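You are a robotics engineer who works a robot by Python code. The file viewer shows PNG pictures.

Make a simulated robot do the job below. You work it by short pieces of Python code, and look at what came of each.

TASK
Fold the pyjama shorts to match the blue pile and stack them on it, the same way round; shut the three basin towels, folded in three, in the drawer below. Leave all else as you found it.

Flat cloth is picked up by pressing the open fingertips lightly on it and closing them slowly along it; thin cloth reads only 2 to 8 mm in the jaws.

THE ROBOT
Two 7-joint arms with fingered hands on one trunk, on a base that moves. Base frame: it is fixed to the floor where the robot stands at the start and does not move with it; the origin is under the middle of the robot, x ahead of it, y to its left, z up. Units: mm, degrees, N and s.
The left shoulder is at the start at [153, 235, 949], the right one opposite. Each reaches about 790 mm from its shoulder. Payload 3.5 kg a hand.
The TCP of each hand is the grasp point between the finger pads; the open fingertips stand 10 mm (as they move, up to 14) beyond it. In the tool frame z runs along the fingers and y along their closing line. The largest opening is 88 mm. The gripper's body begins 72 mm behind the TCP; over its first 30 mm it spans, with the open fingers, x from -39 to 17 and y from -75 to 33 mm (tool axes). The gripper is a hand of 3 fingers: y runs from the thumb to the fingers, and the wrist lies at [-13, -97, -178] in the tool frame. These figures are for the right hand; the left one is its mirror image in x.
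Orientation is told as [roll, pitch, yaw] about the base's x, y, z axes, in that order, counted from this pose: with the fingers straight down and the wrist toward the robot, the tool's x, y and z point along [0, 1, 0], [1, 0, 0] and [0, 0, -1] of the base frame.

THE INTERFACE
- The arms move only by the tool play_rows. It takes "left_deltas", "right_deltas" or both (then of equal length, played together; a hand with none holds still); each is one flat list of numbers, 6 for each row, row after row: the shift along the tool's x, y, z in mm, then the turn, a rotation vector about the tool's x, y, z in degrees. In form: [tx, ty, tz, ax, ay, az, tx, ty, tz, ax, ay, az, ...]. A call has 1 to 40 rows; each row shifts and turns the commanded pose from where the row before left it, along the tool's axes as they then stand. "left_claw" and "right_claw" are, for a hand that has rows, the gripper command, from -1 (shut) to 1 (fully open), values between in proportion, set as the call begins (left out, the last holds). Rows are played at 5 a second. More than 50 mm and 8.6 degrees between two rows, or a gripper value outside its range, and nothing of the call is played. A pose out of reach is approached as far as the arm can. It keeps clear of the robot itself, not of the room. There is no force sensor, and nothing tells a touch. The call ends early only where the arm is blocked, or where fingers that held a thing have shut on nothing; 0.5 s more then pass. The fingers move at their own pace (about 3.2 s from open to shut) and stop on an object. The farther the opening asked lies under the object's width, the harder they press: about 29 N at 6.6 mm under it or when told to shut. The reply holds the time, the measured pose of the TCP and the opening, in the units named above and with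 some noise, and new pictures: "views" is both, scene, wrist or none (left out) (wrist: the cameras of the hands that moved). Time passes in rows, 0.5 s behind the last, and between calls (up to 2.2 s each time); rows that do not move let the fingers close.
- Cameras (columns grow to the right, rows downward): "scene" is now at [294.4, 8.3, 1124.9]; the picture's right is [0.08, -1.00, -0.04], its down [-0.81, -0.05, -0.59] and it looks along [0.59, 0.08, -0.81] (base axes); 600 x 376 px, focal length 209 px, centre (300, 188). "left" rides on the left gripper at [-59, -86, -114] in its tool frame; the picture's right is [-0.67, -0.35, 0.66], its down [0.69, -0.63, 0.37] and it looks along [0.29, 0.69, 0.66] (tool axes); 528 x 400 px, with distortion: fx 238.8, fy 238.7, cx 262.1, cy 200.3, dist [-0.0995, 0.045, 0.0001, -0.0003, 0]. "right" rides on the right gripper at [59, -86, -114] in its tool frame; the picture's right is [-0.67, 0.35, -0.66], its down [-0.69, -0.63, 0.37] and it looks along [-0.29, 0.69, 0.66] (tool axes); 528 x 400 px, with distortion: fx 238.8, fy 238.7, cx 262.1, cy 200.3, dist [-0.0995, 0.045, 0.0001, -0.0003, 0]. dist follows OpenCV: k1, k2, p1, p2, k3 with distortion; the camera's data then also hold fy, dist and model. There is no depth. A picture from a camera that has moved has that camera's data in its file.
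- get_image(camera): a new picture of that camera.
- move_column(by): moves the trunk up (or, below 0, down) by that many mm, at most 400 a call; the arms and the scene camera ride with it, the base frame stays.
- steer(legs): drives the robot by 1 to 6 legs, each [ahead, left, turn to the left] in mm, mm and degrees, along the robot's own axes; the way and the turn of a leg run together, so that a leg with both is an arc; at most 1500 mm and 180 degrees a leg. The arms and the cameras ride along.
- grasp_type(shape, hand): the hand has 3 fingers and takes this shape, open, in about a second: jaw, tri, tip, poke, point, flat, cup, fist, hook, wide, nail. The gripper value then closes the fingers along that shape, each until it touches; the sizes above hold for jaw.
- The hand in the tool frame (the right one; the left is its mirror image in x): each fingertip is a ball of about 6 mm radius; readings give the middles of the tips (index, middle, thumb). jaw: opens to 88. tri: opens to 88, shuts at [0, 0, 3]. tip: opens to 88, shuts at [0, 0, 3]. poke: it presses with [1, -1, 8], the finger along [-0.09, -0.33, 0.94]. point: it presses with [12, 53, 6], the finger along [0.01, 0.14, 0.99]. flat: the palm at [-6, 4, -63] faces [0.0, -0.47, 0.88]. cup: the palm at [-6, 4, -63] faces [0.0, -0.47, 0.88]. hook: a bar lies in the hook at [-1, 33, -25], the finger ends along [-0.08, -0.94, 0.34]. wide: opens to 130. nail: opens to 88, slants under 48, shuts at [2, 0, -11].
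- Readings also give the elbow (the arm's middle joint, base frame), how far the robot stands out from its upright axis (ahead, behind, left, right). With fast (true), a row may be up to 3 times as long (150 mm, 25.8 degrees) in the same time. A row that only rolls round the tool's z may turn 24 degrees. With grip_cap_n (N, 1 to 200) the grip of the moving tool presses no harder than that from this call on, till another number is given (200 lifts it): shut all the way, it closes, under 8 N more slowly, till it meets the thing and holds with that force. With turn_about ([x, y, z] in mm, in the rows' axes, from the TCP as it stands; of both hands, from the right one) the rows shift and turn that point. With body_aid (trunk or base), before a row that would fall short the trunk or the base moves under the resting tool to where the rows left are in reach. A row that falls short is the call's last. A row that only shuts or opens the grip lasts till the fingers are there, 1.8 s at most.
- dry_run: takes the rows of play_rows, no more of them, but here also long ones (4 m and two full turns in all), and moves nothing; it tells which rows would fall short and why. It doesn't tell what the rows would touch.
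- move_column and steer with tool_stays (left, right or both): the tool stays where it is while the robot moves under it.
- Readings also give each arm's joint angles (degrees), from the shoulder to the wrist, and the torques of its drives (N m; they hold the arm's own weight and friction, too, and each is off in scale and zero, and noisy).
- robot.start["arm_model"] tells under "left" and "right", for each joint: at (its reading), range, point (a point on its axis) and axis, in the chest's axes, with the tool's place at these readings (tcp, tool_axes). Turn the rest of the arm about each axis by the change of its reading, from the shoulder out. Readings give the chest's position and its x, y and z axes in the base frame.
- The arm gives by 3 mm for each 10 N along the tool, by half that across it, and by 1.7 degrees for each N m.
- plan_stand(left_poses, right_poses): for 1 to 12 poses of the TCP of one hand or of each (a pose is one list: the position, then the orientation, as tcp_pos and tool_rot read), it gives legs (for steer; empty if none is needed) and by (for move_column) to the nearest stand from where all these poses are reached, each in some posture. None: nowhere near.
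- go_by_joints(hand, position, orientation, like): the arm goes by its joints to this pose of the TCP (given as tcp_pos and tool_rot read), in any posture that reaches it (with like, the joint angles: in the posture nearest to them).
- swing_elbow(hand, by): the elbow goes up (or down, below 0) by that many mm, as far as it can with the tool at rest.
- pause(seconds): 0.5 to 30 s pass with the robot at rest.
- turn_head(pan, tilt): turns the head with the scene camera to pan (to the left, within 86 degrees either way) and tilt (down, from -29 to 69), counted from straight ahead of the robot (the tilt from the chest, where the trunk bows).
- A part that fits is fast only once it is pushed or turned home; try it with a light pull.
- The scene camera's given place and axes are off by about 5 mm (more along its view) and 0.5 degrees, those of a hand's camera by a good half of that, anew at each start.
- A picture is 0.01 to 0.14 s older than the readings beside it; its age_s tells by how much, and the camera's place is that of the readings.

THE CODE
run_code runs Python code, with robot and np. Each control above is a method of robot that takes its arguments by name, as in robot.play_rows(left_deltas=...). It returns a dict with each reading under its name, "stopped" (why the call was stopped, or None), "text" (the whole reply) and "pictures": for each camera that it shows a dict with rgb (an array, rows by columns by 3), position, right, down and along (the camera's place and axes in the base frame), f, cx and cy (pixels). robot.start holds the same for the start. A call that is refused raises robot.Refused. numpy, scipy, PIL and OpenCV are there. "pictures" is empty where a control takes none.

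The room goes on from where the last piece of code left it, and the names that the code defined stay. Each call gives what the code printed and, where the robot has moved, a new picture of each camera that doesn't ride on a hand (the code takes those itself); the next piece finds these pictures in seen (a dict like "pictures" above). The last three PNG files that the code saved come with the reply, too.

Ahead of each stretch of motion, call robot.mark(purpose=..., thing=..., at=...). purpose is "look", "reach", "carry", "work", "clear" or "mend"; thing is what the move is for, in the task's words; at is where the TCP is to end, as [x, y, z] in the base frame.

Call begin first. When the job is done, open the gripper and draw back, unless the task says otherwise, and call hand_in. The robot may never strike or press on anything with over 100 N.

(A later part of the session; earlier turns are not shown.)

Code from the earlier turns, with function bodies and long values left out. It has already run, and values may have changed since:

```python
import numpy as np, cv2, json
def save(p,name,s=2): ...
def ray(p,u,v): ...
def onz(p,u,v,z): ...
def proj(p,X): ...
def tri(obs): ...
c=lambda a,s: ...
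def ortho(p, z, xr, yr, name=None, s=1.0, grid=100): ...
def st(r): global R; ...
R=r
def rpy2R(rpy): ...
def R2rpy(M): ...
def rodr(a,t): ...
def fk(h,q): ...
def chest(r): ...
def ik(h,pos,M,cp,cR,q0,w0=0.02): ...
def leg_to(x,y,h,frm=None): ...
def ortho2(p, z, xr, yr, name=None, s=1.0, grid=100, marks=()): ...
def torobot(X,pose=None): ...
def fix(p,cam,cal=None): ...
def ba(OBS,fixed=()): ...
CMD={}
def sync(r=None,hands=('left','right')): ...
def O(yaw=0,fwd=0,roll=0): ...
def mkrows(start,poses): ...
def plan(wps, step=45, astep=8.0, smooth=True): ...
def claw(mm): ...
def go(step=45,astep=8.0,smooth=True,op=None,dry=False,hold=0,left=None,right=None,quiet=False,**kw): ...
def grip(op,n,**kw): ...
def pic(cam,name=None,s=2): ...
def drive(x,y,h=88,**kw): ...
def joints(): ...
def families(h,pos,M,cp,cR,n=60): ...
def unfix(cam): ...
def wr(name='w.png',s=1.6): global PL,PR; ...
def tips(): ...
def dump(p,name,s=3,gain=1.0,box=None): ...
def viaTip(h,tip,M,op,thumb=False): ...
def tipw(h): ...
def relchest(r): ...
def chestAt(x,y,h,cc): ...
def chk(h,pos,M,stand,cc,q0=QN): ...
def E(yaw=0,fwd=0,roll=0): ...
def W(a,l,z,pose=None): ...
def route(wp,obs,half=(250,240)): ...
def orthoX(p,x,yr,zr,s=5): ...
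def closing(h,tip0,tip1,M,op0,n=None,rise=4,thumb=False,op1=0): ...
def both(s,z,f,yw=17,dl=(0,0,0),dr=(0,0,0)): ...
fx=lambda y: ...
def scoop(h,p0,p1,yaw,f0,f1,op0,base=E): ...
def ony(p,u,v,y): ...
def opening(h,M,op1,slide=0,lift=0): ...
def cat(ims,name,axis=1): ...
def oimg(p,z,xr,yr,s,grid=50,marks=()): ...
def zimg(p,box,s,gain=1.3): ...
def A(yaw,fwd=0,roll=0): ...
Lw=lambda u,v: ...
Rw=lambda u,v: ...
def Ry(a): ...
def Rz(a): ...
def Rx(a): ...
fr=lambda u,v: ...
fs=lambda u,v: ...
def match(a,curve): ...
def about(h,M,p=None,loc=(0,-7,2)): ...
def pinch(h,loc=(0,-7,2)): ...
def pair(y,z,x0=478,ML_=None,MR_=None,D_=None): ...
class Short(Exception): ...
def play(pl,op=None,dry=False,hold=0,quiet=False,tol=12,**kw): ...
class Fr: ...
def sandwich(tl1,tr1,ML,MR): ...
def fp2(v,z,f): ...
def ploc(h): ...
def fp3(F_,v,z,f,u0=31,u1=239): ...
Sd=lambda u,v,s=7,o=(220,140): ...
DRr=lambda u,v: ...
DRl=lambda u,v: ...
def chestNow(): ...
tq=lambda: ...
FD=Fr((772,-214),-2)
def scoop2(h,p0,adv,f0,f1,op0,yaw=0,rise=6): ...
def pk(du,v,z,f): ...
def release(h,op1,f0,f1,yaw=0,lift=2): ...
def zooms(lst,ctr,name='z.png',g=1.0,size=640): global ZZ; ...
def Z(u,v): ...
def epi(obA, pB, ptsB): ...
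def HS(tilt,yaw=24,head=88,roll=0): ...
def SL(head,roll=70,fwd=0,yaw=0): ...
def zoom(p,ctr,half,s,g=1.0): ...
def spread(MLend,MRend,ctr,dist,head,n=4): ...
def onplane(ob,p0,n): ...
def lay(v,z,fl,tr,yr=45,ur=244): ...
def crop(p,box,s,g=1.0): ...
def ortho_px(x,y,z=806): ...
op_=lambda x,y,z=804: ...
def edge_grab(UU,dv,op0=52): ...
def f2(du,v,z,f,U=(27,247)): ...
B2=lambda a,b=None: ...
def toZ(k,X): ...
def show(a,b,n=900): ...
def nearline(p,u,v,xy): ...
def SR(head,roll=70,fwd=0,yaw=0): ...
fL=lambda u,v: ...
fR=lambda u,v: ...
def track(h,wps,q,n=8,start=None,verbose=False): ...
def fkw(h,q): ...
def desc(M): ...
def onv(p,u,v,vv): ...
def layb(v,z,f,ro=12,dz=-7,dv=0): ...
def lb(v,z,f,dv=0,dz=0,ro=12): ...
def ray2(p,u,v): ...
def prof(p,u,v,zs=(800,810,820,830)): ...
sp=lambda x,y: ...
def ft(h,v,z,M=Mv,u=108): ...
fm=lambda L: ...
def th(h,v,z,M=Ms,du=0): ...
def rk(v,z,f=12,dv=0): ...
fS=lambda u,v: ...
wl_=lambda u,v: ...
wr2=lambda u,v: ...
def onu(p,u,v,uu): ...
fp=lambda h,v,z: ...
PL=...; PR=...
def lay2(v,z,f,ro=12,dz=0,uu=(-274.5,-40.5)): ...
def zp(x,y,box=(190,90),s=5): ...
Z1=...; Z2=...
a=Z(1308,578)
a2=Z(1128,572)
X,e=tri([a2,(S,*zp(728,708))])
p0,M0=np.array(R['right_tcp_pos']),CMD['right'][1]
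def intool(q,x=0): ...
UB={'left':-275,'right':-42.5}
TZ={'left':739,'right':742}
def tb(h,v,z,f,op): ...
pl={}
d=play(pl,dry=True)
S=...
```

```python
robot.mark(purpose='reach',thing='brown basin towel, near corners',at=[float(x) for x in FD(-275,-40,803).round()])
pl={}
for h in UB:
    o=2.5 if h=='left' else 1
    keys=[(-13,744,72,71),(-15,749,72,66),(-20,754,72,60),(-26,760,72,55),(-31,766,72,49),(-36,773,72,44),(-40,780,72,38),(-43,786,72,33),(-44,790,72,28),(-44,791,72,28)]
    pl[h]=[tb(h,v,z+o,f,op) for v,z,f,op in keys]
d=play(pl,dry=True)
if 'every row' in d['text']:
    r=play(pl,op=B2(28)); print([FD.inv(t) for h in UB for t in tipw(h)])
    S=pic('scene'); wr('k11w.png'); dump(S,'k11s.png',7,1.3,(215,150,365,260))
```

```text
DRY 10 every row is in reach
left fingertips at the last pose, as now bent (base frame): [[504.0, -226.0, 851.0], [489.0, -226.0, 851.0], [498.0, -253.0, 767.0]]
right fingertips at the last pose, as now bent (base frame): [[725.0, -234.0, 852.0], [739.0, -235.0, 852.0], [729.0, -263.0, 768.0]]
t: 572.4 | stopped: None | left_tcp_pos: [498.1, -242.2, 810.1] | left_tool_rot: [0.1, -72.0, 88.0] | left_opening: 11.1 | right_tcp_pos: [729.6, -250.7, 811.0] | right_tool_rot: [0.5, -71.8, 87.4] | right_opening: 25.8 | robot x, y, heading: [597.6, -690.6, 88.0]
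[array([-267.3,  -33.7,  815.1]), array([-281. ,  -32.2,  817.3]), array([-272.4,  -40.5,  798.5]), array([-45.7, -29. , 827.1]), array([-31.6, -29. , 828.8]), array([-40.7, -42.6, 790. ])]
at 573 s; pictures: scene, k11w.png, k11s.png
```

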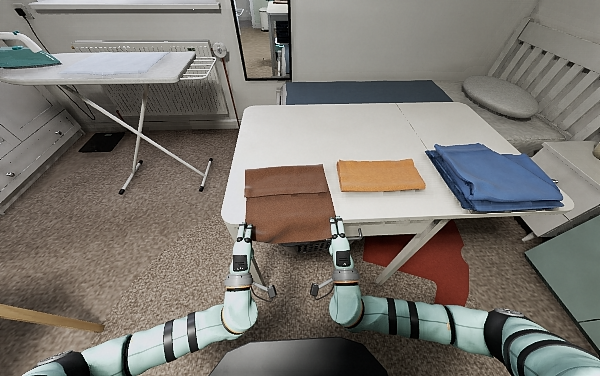

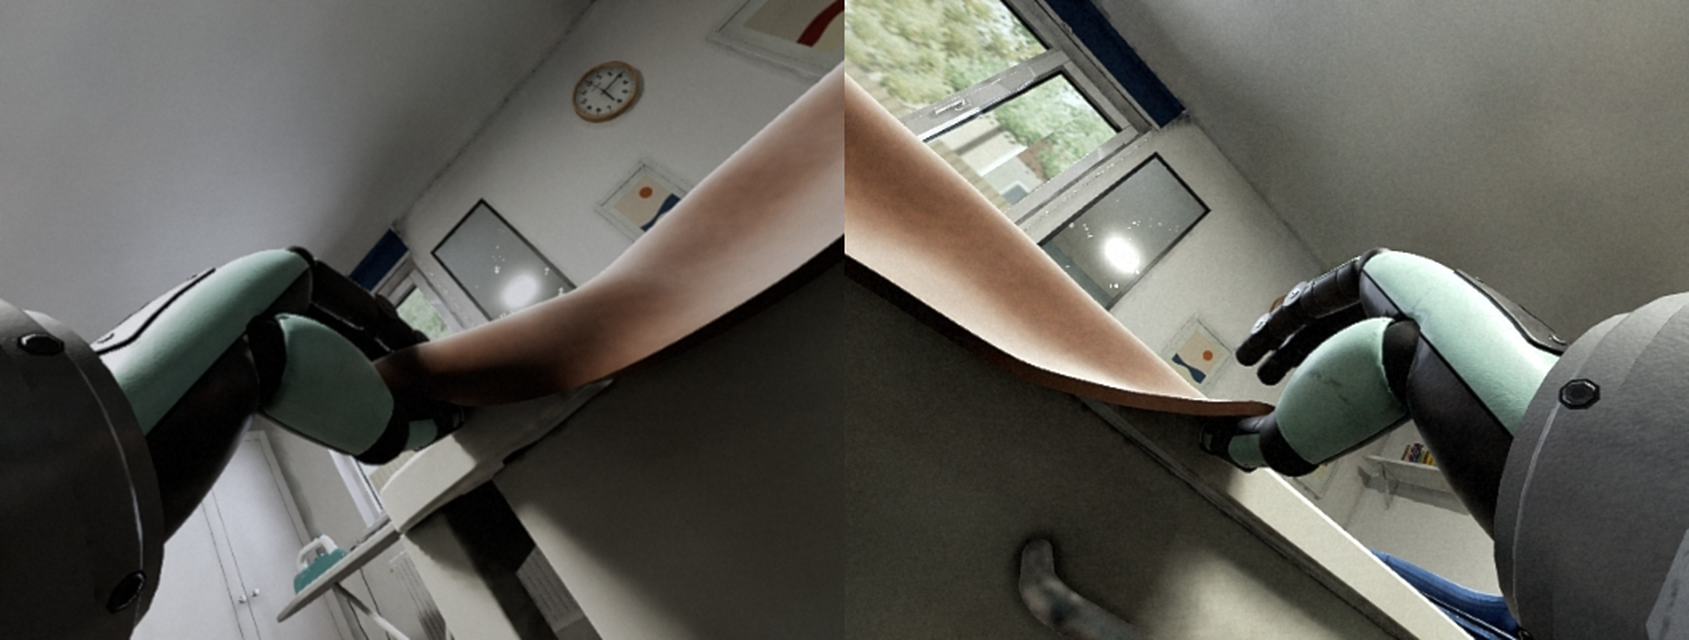

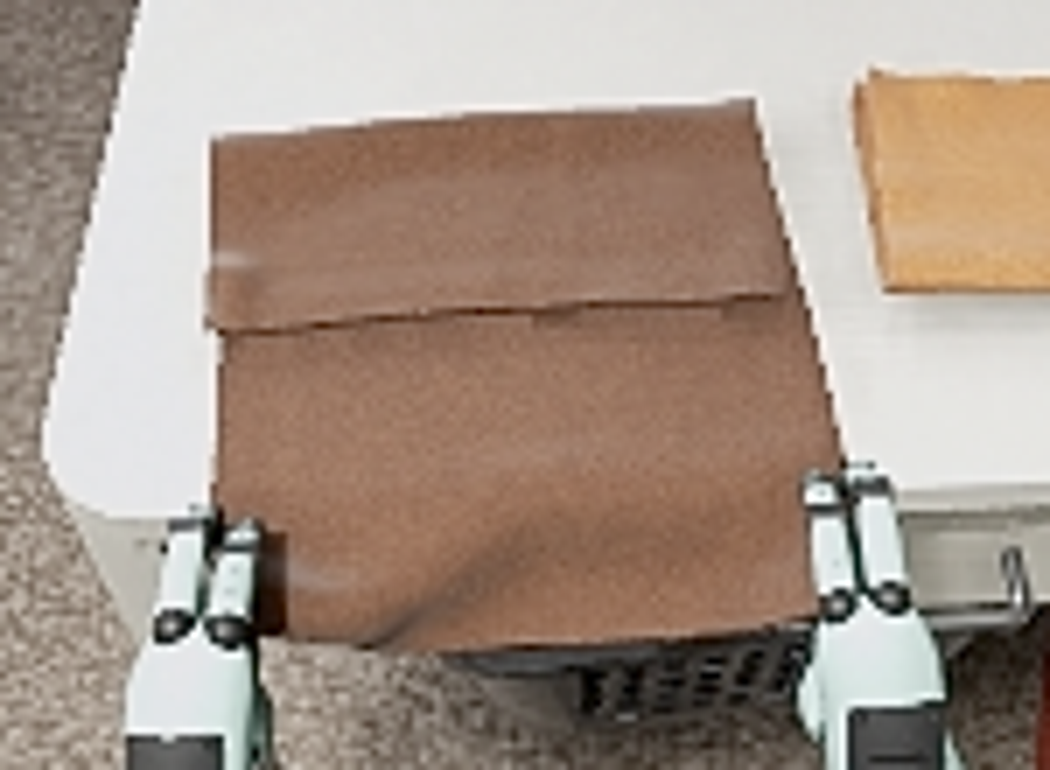

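```python
dump(PL,'k11l.png',6,2.2,(200,170,400,310)); dump(PR,'k11r.png',6,1.8,(130,170,330,310)); ortho2(S,808,(400,850),(-320,130),'k11o.png',2.4,50); tips()
```

```text
tips [[-5.5, 6.0, 2.2], [8.3, 8.5, 3.0], [-0.4, -11.9, 0.9]] [[4.7, 18.1, 3.7], [-9.4, 19.8, 3.1], [-0.4, -21.4, 2.3]]
at 573 s; pictures: k11l.png, k11r.png, k11o.png
```

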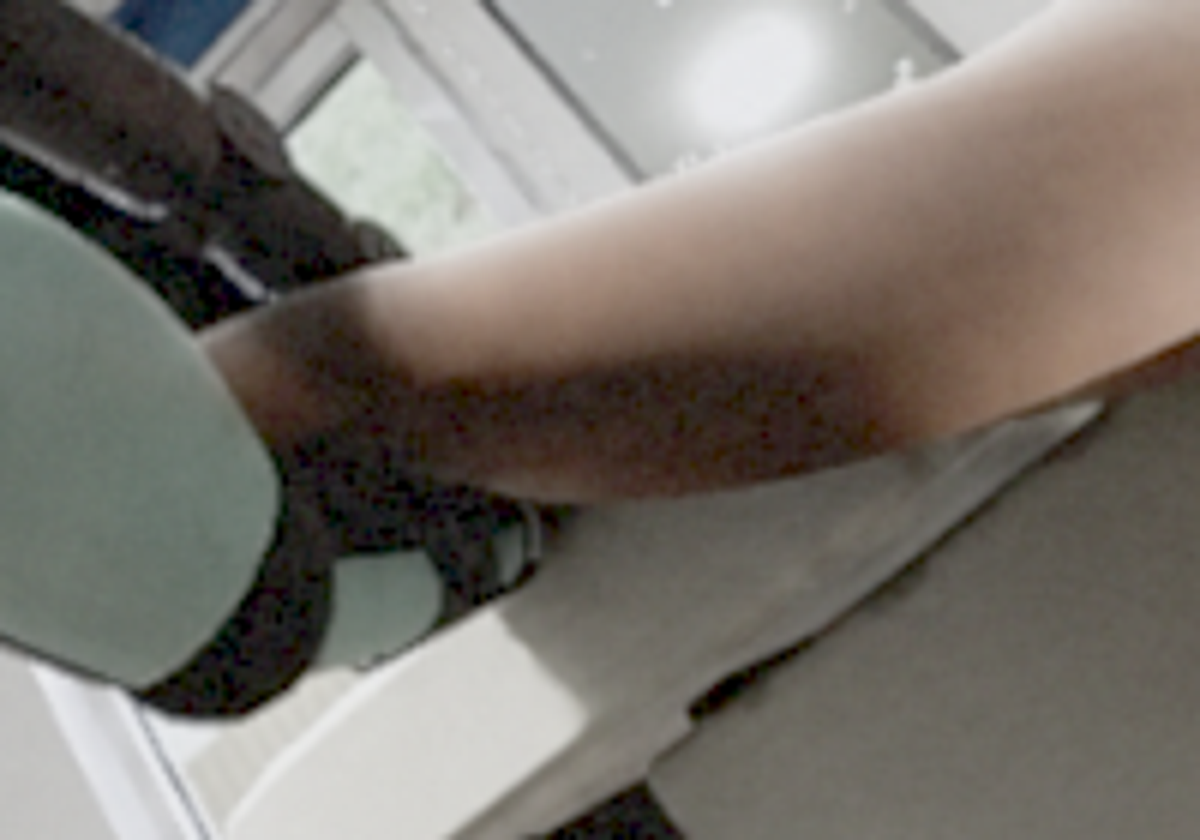

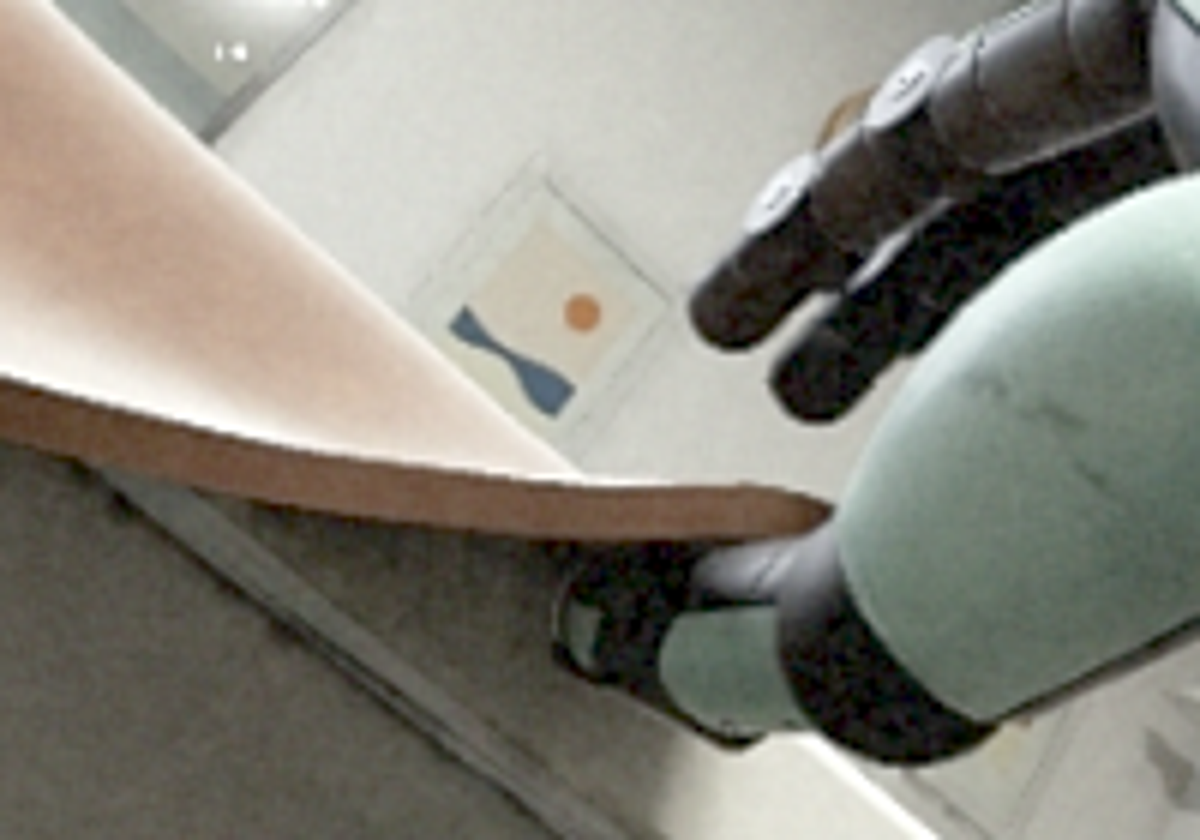

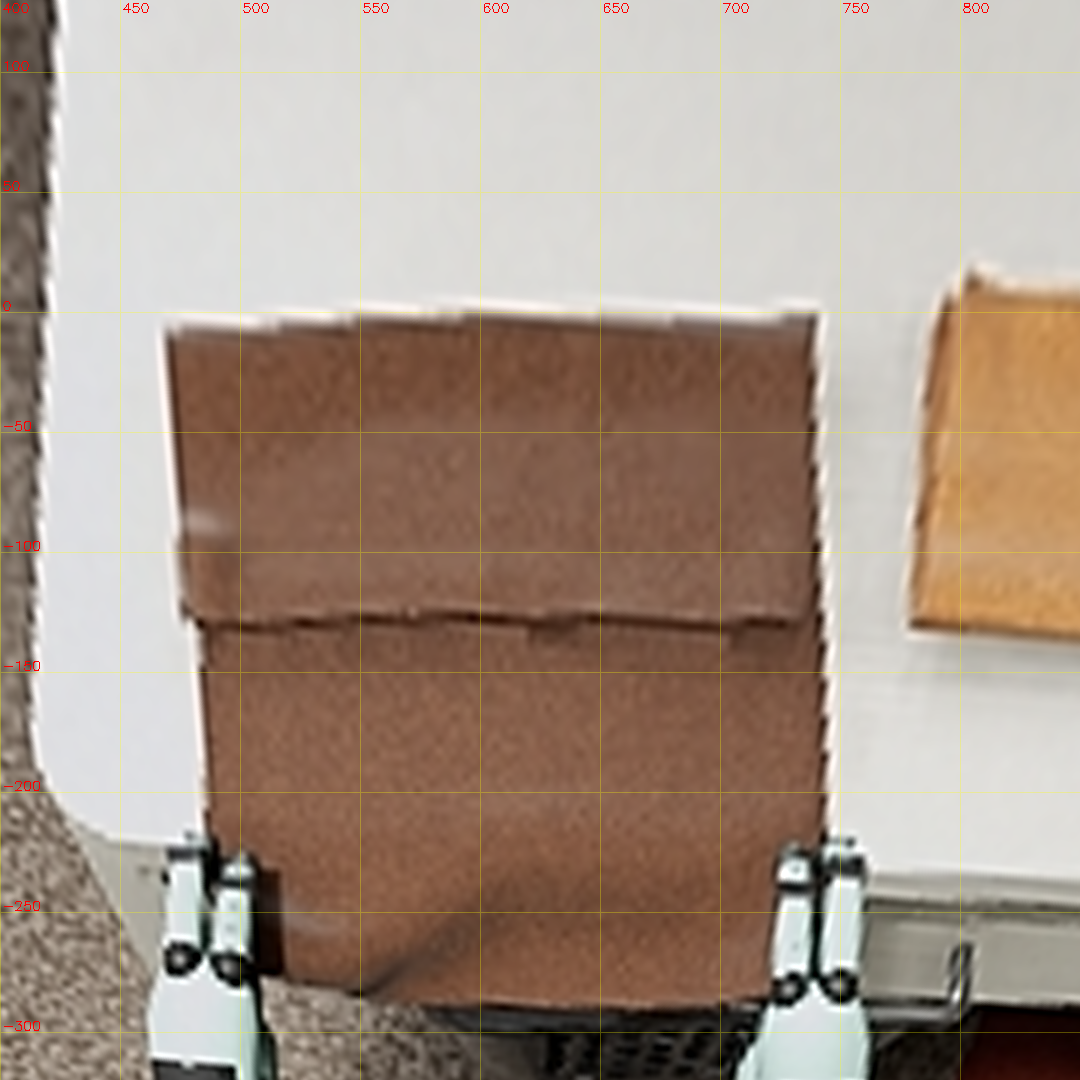

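```python
robot.mark(purpose='reach',thing='brown basin towel, near corners',at=[float(x) for x in FD(-273,-62,803).round()])
UB={'left':-273,'right':-42.5}
pl={'left':[tb('left',v,z,72,op) for v,z,op in [(-41,800,15),(-42,799,20),(-45,797,25),(-51,795,30),(-58,794,34),(-64,794,34),(-68,795,34)]],
    'right':[tb('right',v,z,72,op) for v,z,op in [(-44,793,21),(-44,794,15),(-44,795,10),(-44,796,4),(-44,797,0),(-44,797,0),(-44,797,0)]]}
r=play(pl,op=B2(34,0)); print([FD.inv(t) for h in UB for t in tipw(h)]); tips()
S=pic('scene'); wr('k12w.png'); dump(PL,'k12l.png',6,2.2,(200,170,400,310)); ortho2(S,808,(400,850),(-320,130),'k12o.png',2.4,50)
```

```text
t: 574.7 | stopped: None | left_tcp_pos: [499.0, -265.3, 815.0] | left_tool_rot: [0.1, -72.0, 88.0] | left_opening: 32.3 | right_tcp_pos: [729.7, -254.8, 802.8] | right_tool_rot: [0.5, -71.9, 87.4] | right_opening: 0.0 | robot x, y, heading: [597.6, -690.6, 88.0]
[array([-265.9,  -51. ,  834.8]), array([-280.2,  -50. ,  835.4]), array([-270.7,  -66.7,  791.1]), array([-46.8, -38.1, 804. ]), array([-31.5, -36.6, 805.3]), array([-38.8, -39.6, 795.8])]
tips [[-5.2, 21.9, 3.2], [9.2, 22.7, 4.0], [-0.3, -24.5, 1.8]] [[6.0, 2.4, 3.6], [-9.3, 4.2, 4.6], [-2.0, -5.8, 4.7]]
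at 575 s; pictures: scene, k12w.png, k12l.png, k12o.png
```

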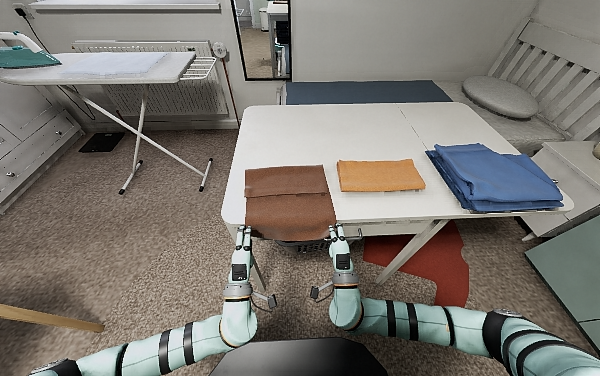

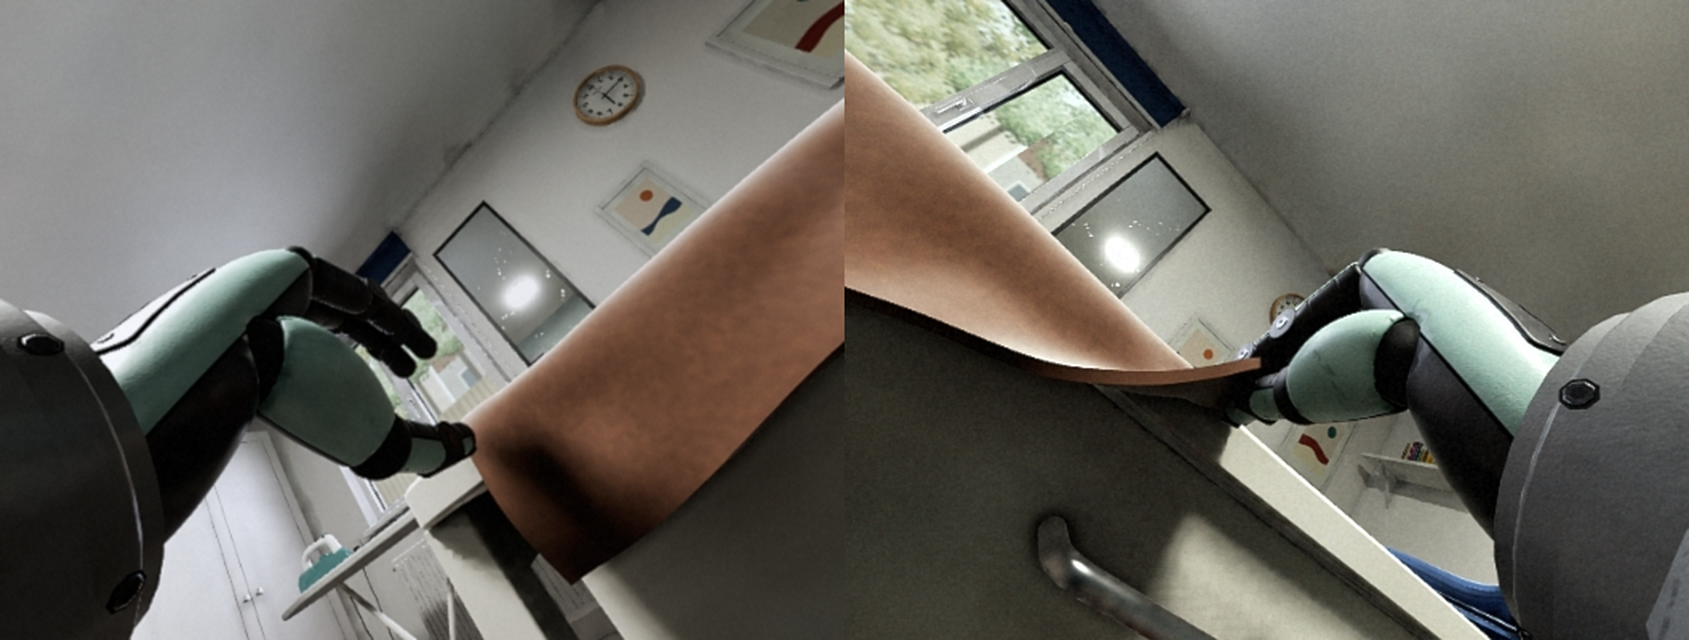

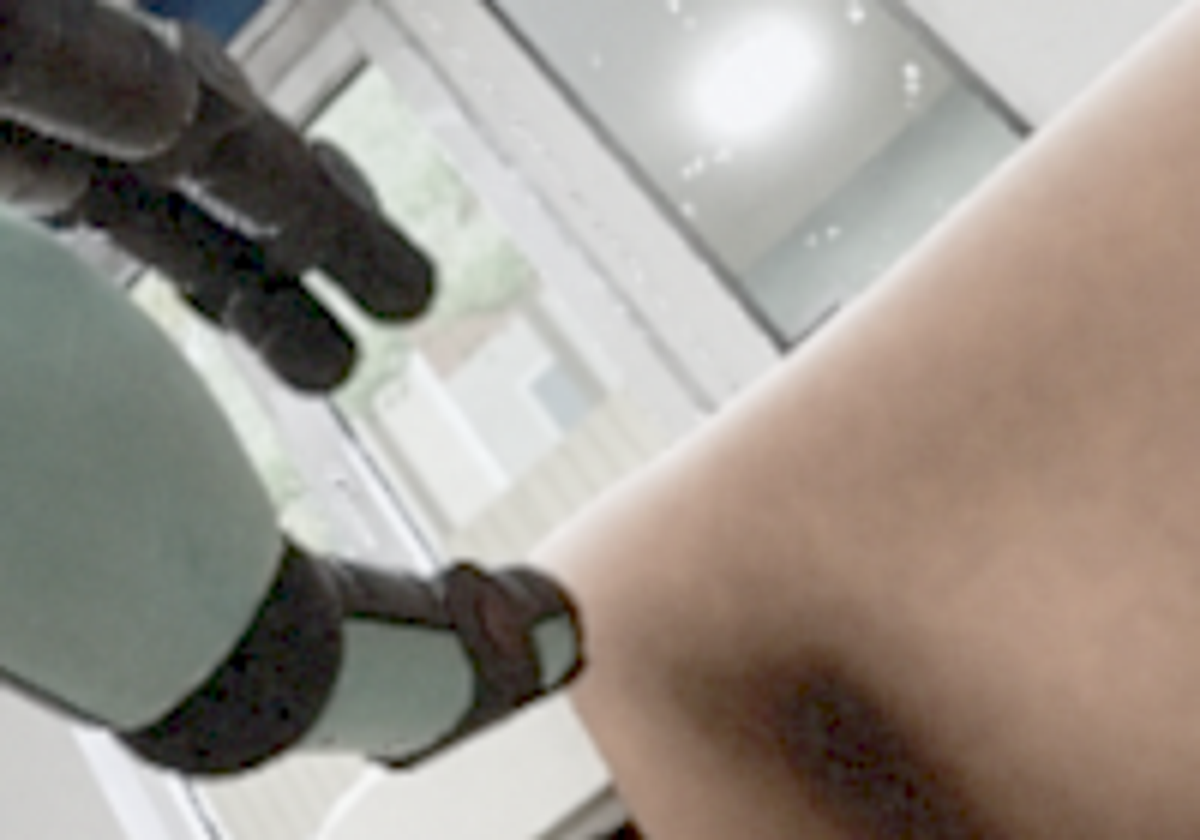

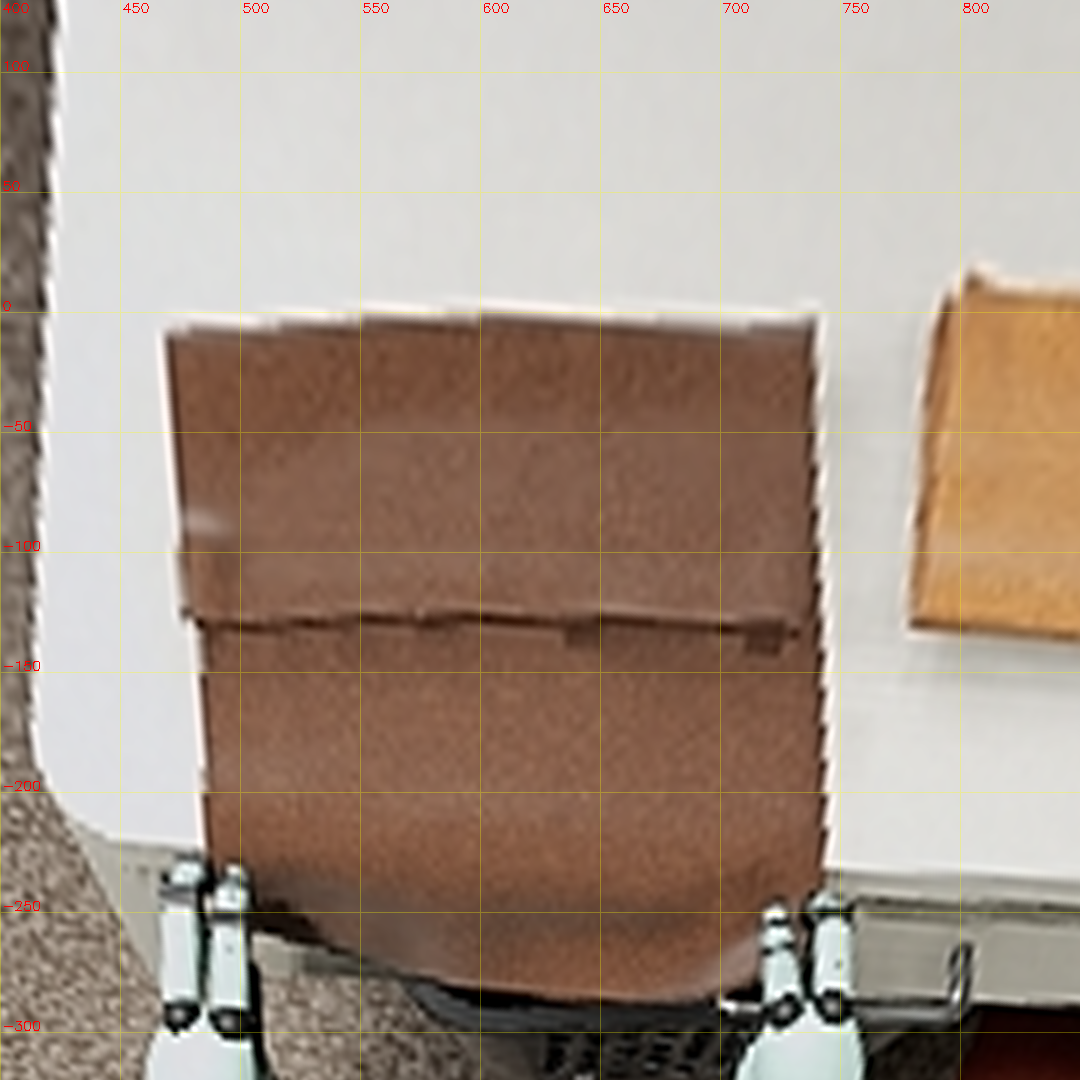

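```python
dump(S,'k12s.png',9,1.3,(230,200,350,260))
hl=[(572,583),(600,565),(640,537),(680,508),(720,470),(760,430),(800,388),(843,345)]
hs=[(247,234),(255,236),(262,237.5),(270,239.5),(280,241),(290,242),(300,242),(310,241.5),(320,240),(328,237)]
hr=[(848,287),(900,302),(950,325),(1000,352),(1050,372),(1100,382),(1180,380),(1258,365)]
for q in hl:
    X,e=epi((PL,q[0]/1.6,q[1]/1.6),S,[(S,*p) for p in hs]); print(q,FD.inv(X).round(),e, [onu(PL,q[0]/1.6,q[1]/1.6,uu).round() for uu in (-288,)] if q==hl[0] else '')
for q in hr:
    X,e=epi((PR,q[0]/1.6-528,q[1]/1.6),S,[(S,*p) for p in hs]); print(q,FD.inv(X).round(),e)
```

```text
(572, 583) [-292.   -7.  721.] 0.1 [array([-288.,  -16.,  723.])]
(600, 565) [-274.  -14.  722.] 0.0 
(640, 537) [-251.  -21.  725.] 0.2 
(680, 508) [-231.  -29.  728.] 0.1 
(720, 470) [-212.  -36.  733.] 0.2 
(760, 430) [-195.  -42.  737.] 0.3 
(800, 388) [-179.  -46.  741.] 0.2 
(843, 345) [-165.  -50.  745.] 0.2 
(848, 287) [-146.  -54.  749.] 0.2
(900, 302) [-136.  -56.  753.] 0.0
(950, 325) [-125.  -58.  756.] 0.2
(1000, 352) [-111.  -59.  758.] 0.2
(1050, 372) [-98. -60. 762.] 0.2
(1100, 382) [-87. -62. 768.] 0.0
(1180, 380) [-70. -65. 783.] 0.2
(1258, 365) [-56. -69. 802.] 1.5
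at 575 s; pictures: k12s.png
```

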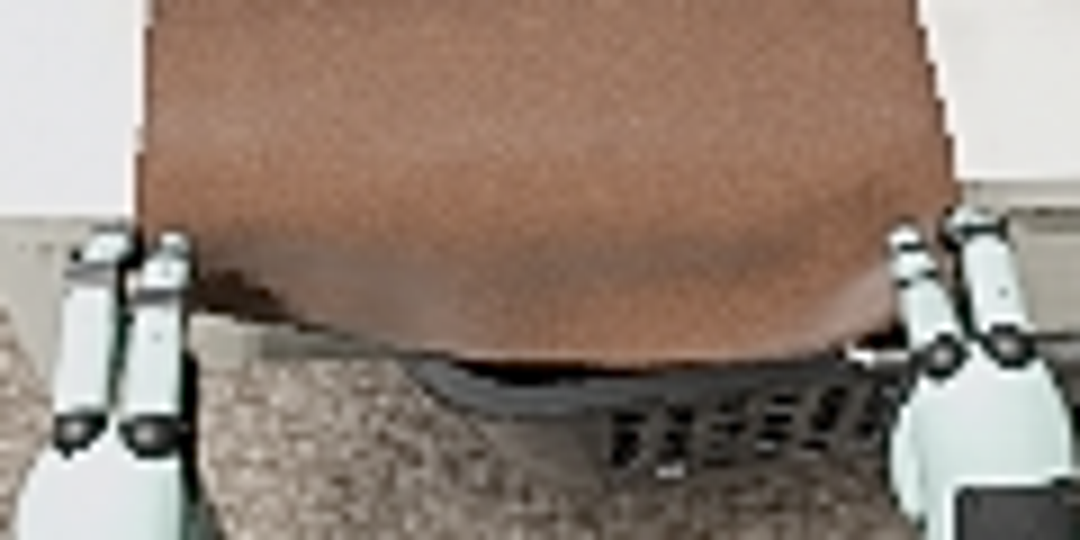

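```python
robot.mark(purpose='mend',thing='brown basin towel, near left corner that slid off the thumb',at=[float(x) for x in FD(-272,-68,803).round()])
def tl(u,v,z,f,op,yaw=0): return viaTip('left',FD(u,v,z),O(yaw,f),op,True)
keys=[(-269,-76,790,73,38,-1),(-264,-83,782,74,43,-3),(-256,-87,772,75,49,-5),(-246,-88,761,76,54,-7),(-235,-87,750,77,60,-9),(-224,-84,740,78,65,-11),(-213,-80,732,79,71,-13),(-204,-75,727,80,76,-14),(-197,-68,725,80,82,-15),(-192,-58,724,80,86,-15),(-188,-45,724,80,86,-15),(-185,-31,724,80,86,-15),(-183,-20,724,80,86,-15)]
pl={'left':[tl(*k) for k in keys]}
d=play(pl,dry=True); print(d['text'][:400])
if 'every row' in d['text']:
    r=play(pl,op={'left':86}); joints(); print([FD.inv(t) for t in tipw('left')])
    S=pic('scene'); wr('k13w.png')
```

```text
DRY 13 every row is in reach
left fingertips at the last pose, as now bent (base frame): [[600.0, -213.0, 792.0], [587.0, -209.0, 793.0], [592.0, -221.0, 747.0]]
every row is in reach
left fingertips at the last pose, as now bent (base frame): [[600.0, -213.0, 792.0], [587.0, -209.0, 793.0], [592.0, -221.0, 747.0]]
t: 578.4 | stopped: None | left_tcp_pos: [593.5, -219.5, 770.1] | left_tool_rot: [-0.2, -80.1, 73.1] | left_opening: 85.3 | right_tcp_pos: [730.0, -254.8, 802.8] | right_tool_rot: [0.7, -71.9, 87.2] | right_opening: 0.0 | robot x, y, heading: [597.6, -690.6, 88.0]
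[[31.6, 22.7, -73.9, 79.5, -76.0, -88.6, 155.2], [27.3, 36.2, -74.6, 104.7, -55.0, -100.5, 140.2]] [[292.0, -490.0, 849.0], [991.0, -538.0, 870.0]] [-199.0, 256.0]
[array([-170.9,   -2.8,  818.4]), array([-183.6,    1.7,  817.8]), array([-179.6,  -19.7,  721.1])]
at 579 s; pictures: scene, k13w.png
```

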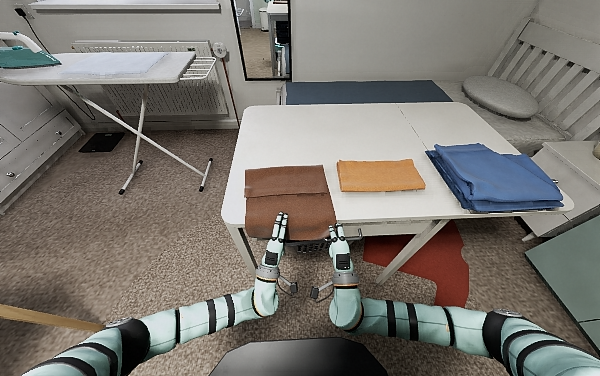

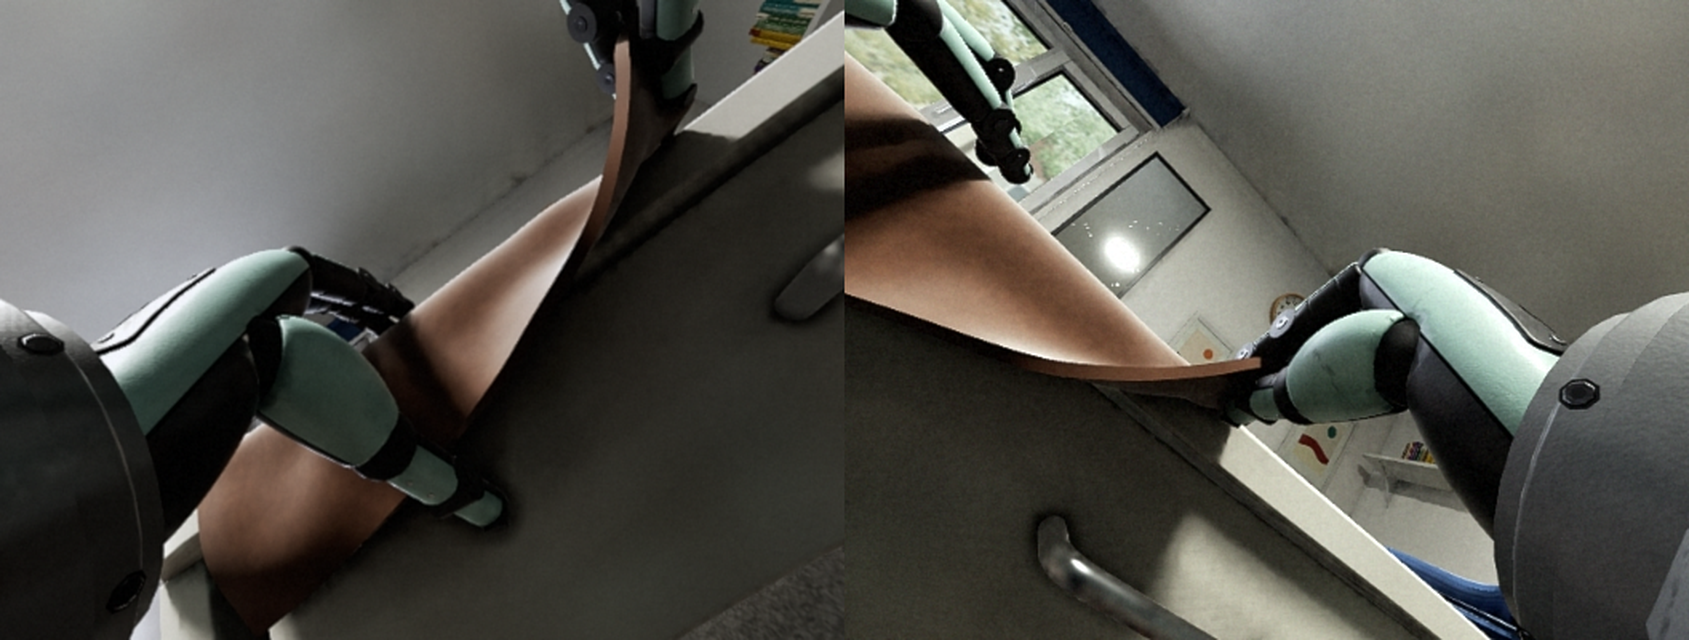

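```python
keys=[(-183,-22,730,80,86,-15),(-184,-27,736,80,86,-15),(-186,-33,743,80,86,-15),(-188,-40,751,80,86,-14),(-191,-46,761,80,86,-13),(-196,-51,772,80,86,-12),(-204,-55,783,79,86,-10),(-215,-58,791,78,86,-8),(-227,-60,796,77,86,-6),(-238,-62,798,76,86,-4)]
pl={'left':[tl(*k) for k in keys]}
d=play(pl,dry=True)
if 'every row' in d['text']:
    r=play(pl); print([FD.inv(t) for t in tipw('left')])
    S=pic('scene'); wr('k14w.png'); dump(S,'k14s.png',7,1.3,(215,150,365,260))
```

```text
DRY 10 every row is in reach
left fingertips at the last pose, as now bent (base frame): [[542.0, -243.0, 891.0], [528.0, -240.0, 891.0], [534.0, -267.0, 795.0]]
t: 581.4 | stopped: None | left_tcp_pos: [535.9, -256.1, 844.0] | left_tool_rot: [-0.9, -76.3, 84.9] | left_opening: 85.3 | right_tcp_pos: [729.8, -255.0, 802.9] | right_tool_rot: [0.6, -71.9, 87.3] | right_opening: 0.0 | robot x, y, heading: [597.6, -690.6, 88.0]
[array([-229.1,  -36.9,  891.5]), array([-242.3,  -35. ,  890.8]), array([-234.4,  -61.6,  795.6])]
at 582 s; pictures: scene, k14w.png, k14s.png
```

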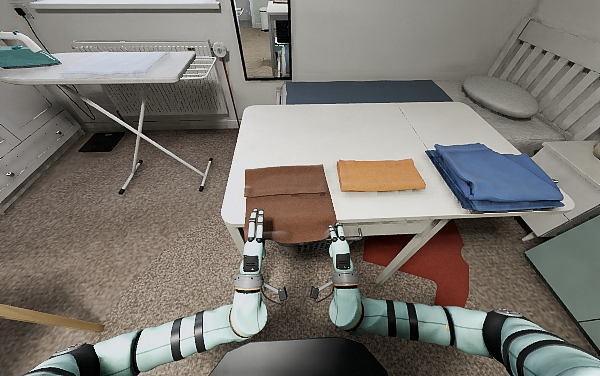

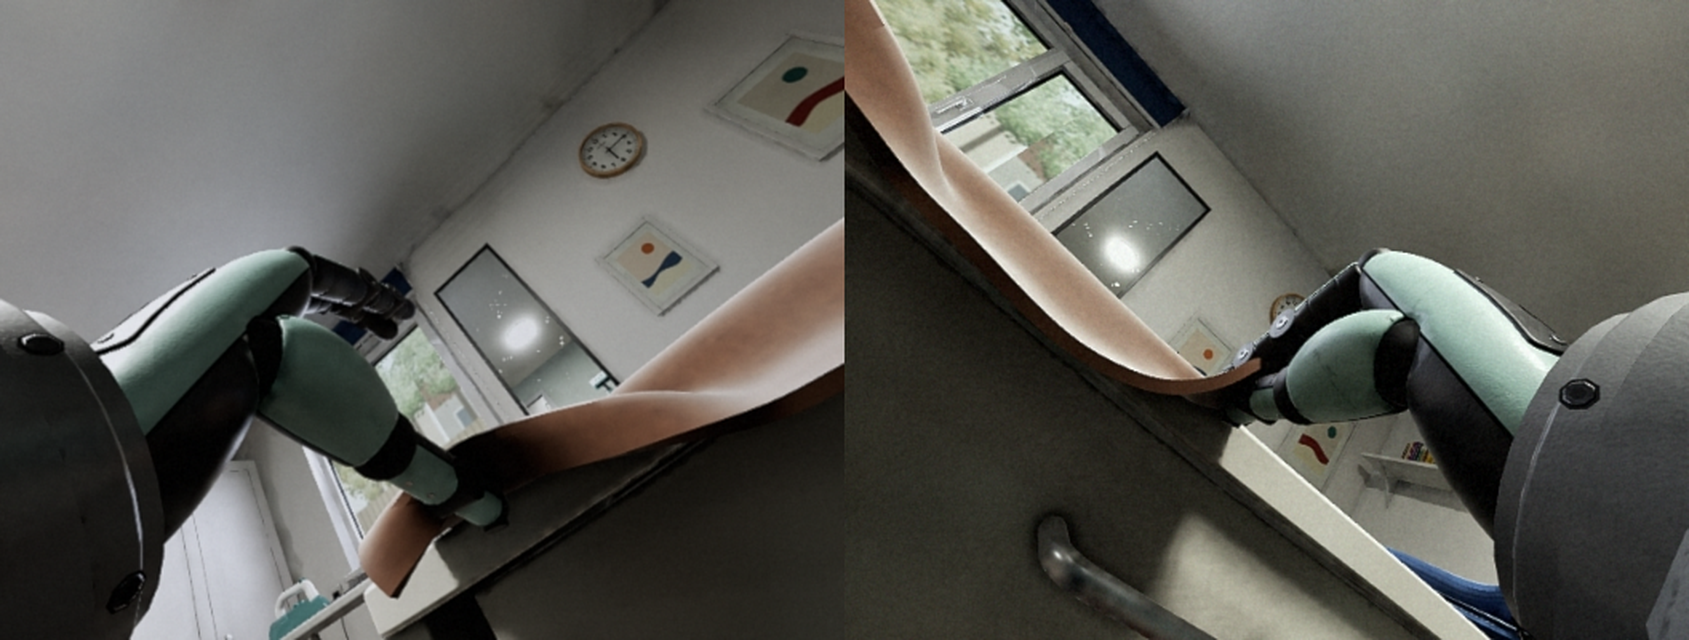

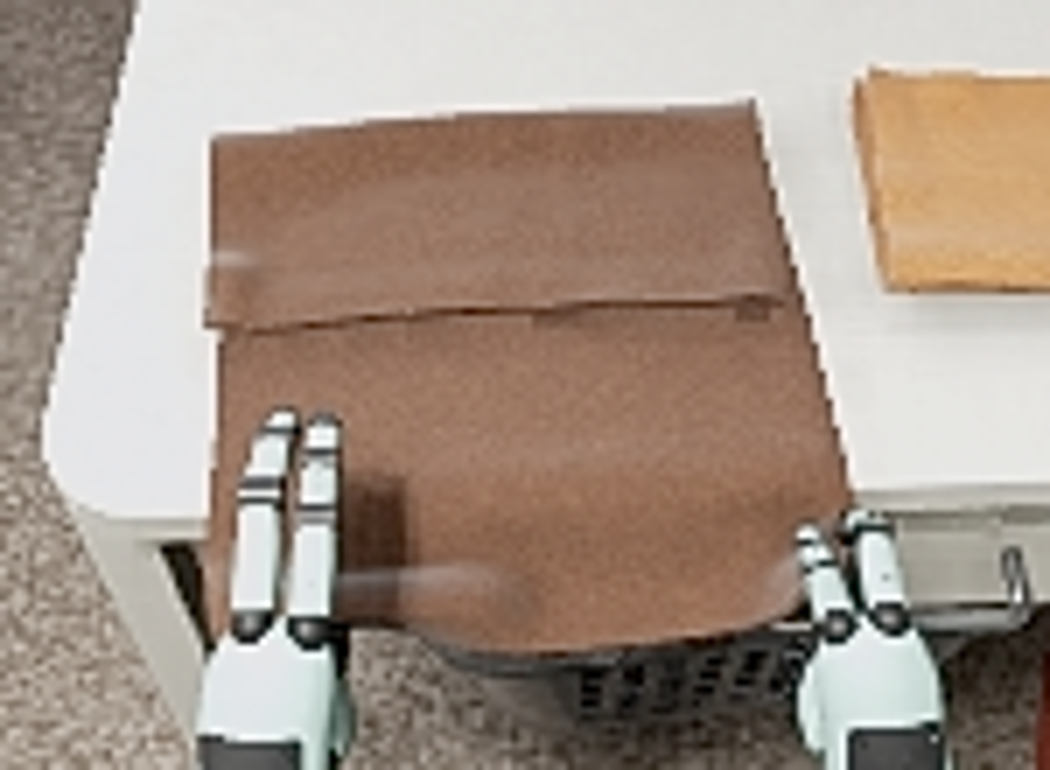

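```python
keys=[(-245,-65,798,76,81,-3),(-252,-69,798,75,76,-2),(-258,-73,798,74,70,-1),(-263,-76,798,73,65,0),(-267,-79,798,72,59,1),(-269,-80,798,72,54,2),(-270,-80,798,72,48,2),(-270,-80,798,72,45,2)]
pl={'left':[tl(*k) for k in keys]}
r=play(pl,op={'left':45}); print([FD.inv(t) for t in tipw('left')])
S=pic('scene'); wr('k15w.png'); dump(S,'k15s.png',7,1.3,(215,150,365,260)); dump(PL,'k15l.png',6,2.2,(200,200,400,340))
```

```text
t: 583.6 | stopped: None | left_tcp_pos: [501.9, -276.0, 823.2] | left_tool_rot: [-0.2, -72.1, 90.1] | left_opening: 45.4 | right_tcp_pos: [729.8, -254.9, 802.9] | right_tool_rot: [0.6, -71.9, 87.3] | right_opening: 0.0 | robot x, y, heading: [597.6, -690.6, 88.0]
[array([-263.8,  -60.1,  848. ]), array([-277.5,  -60. ,  849.9]), array([-267.2,  -77.5,  794.5])]
at 584 s; pictures: scene, k15w.png, k15s.png, k15l.png
```

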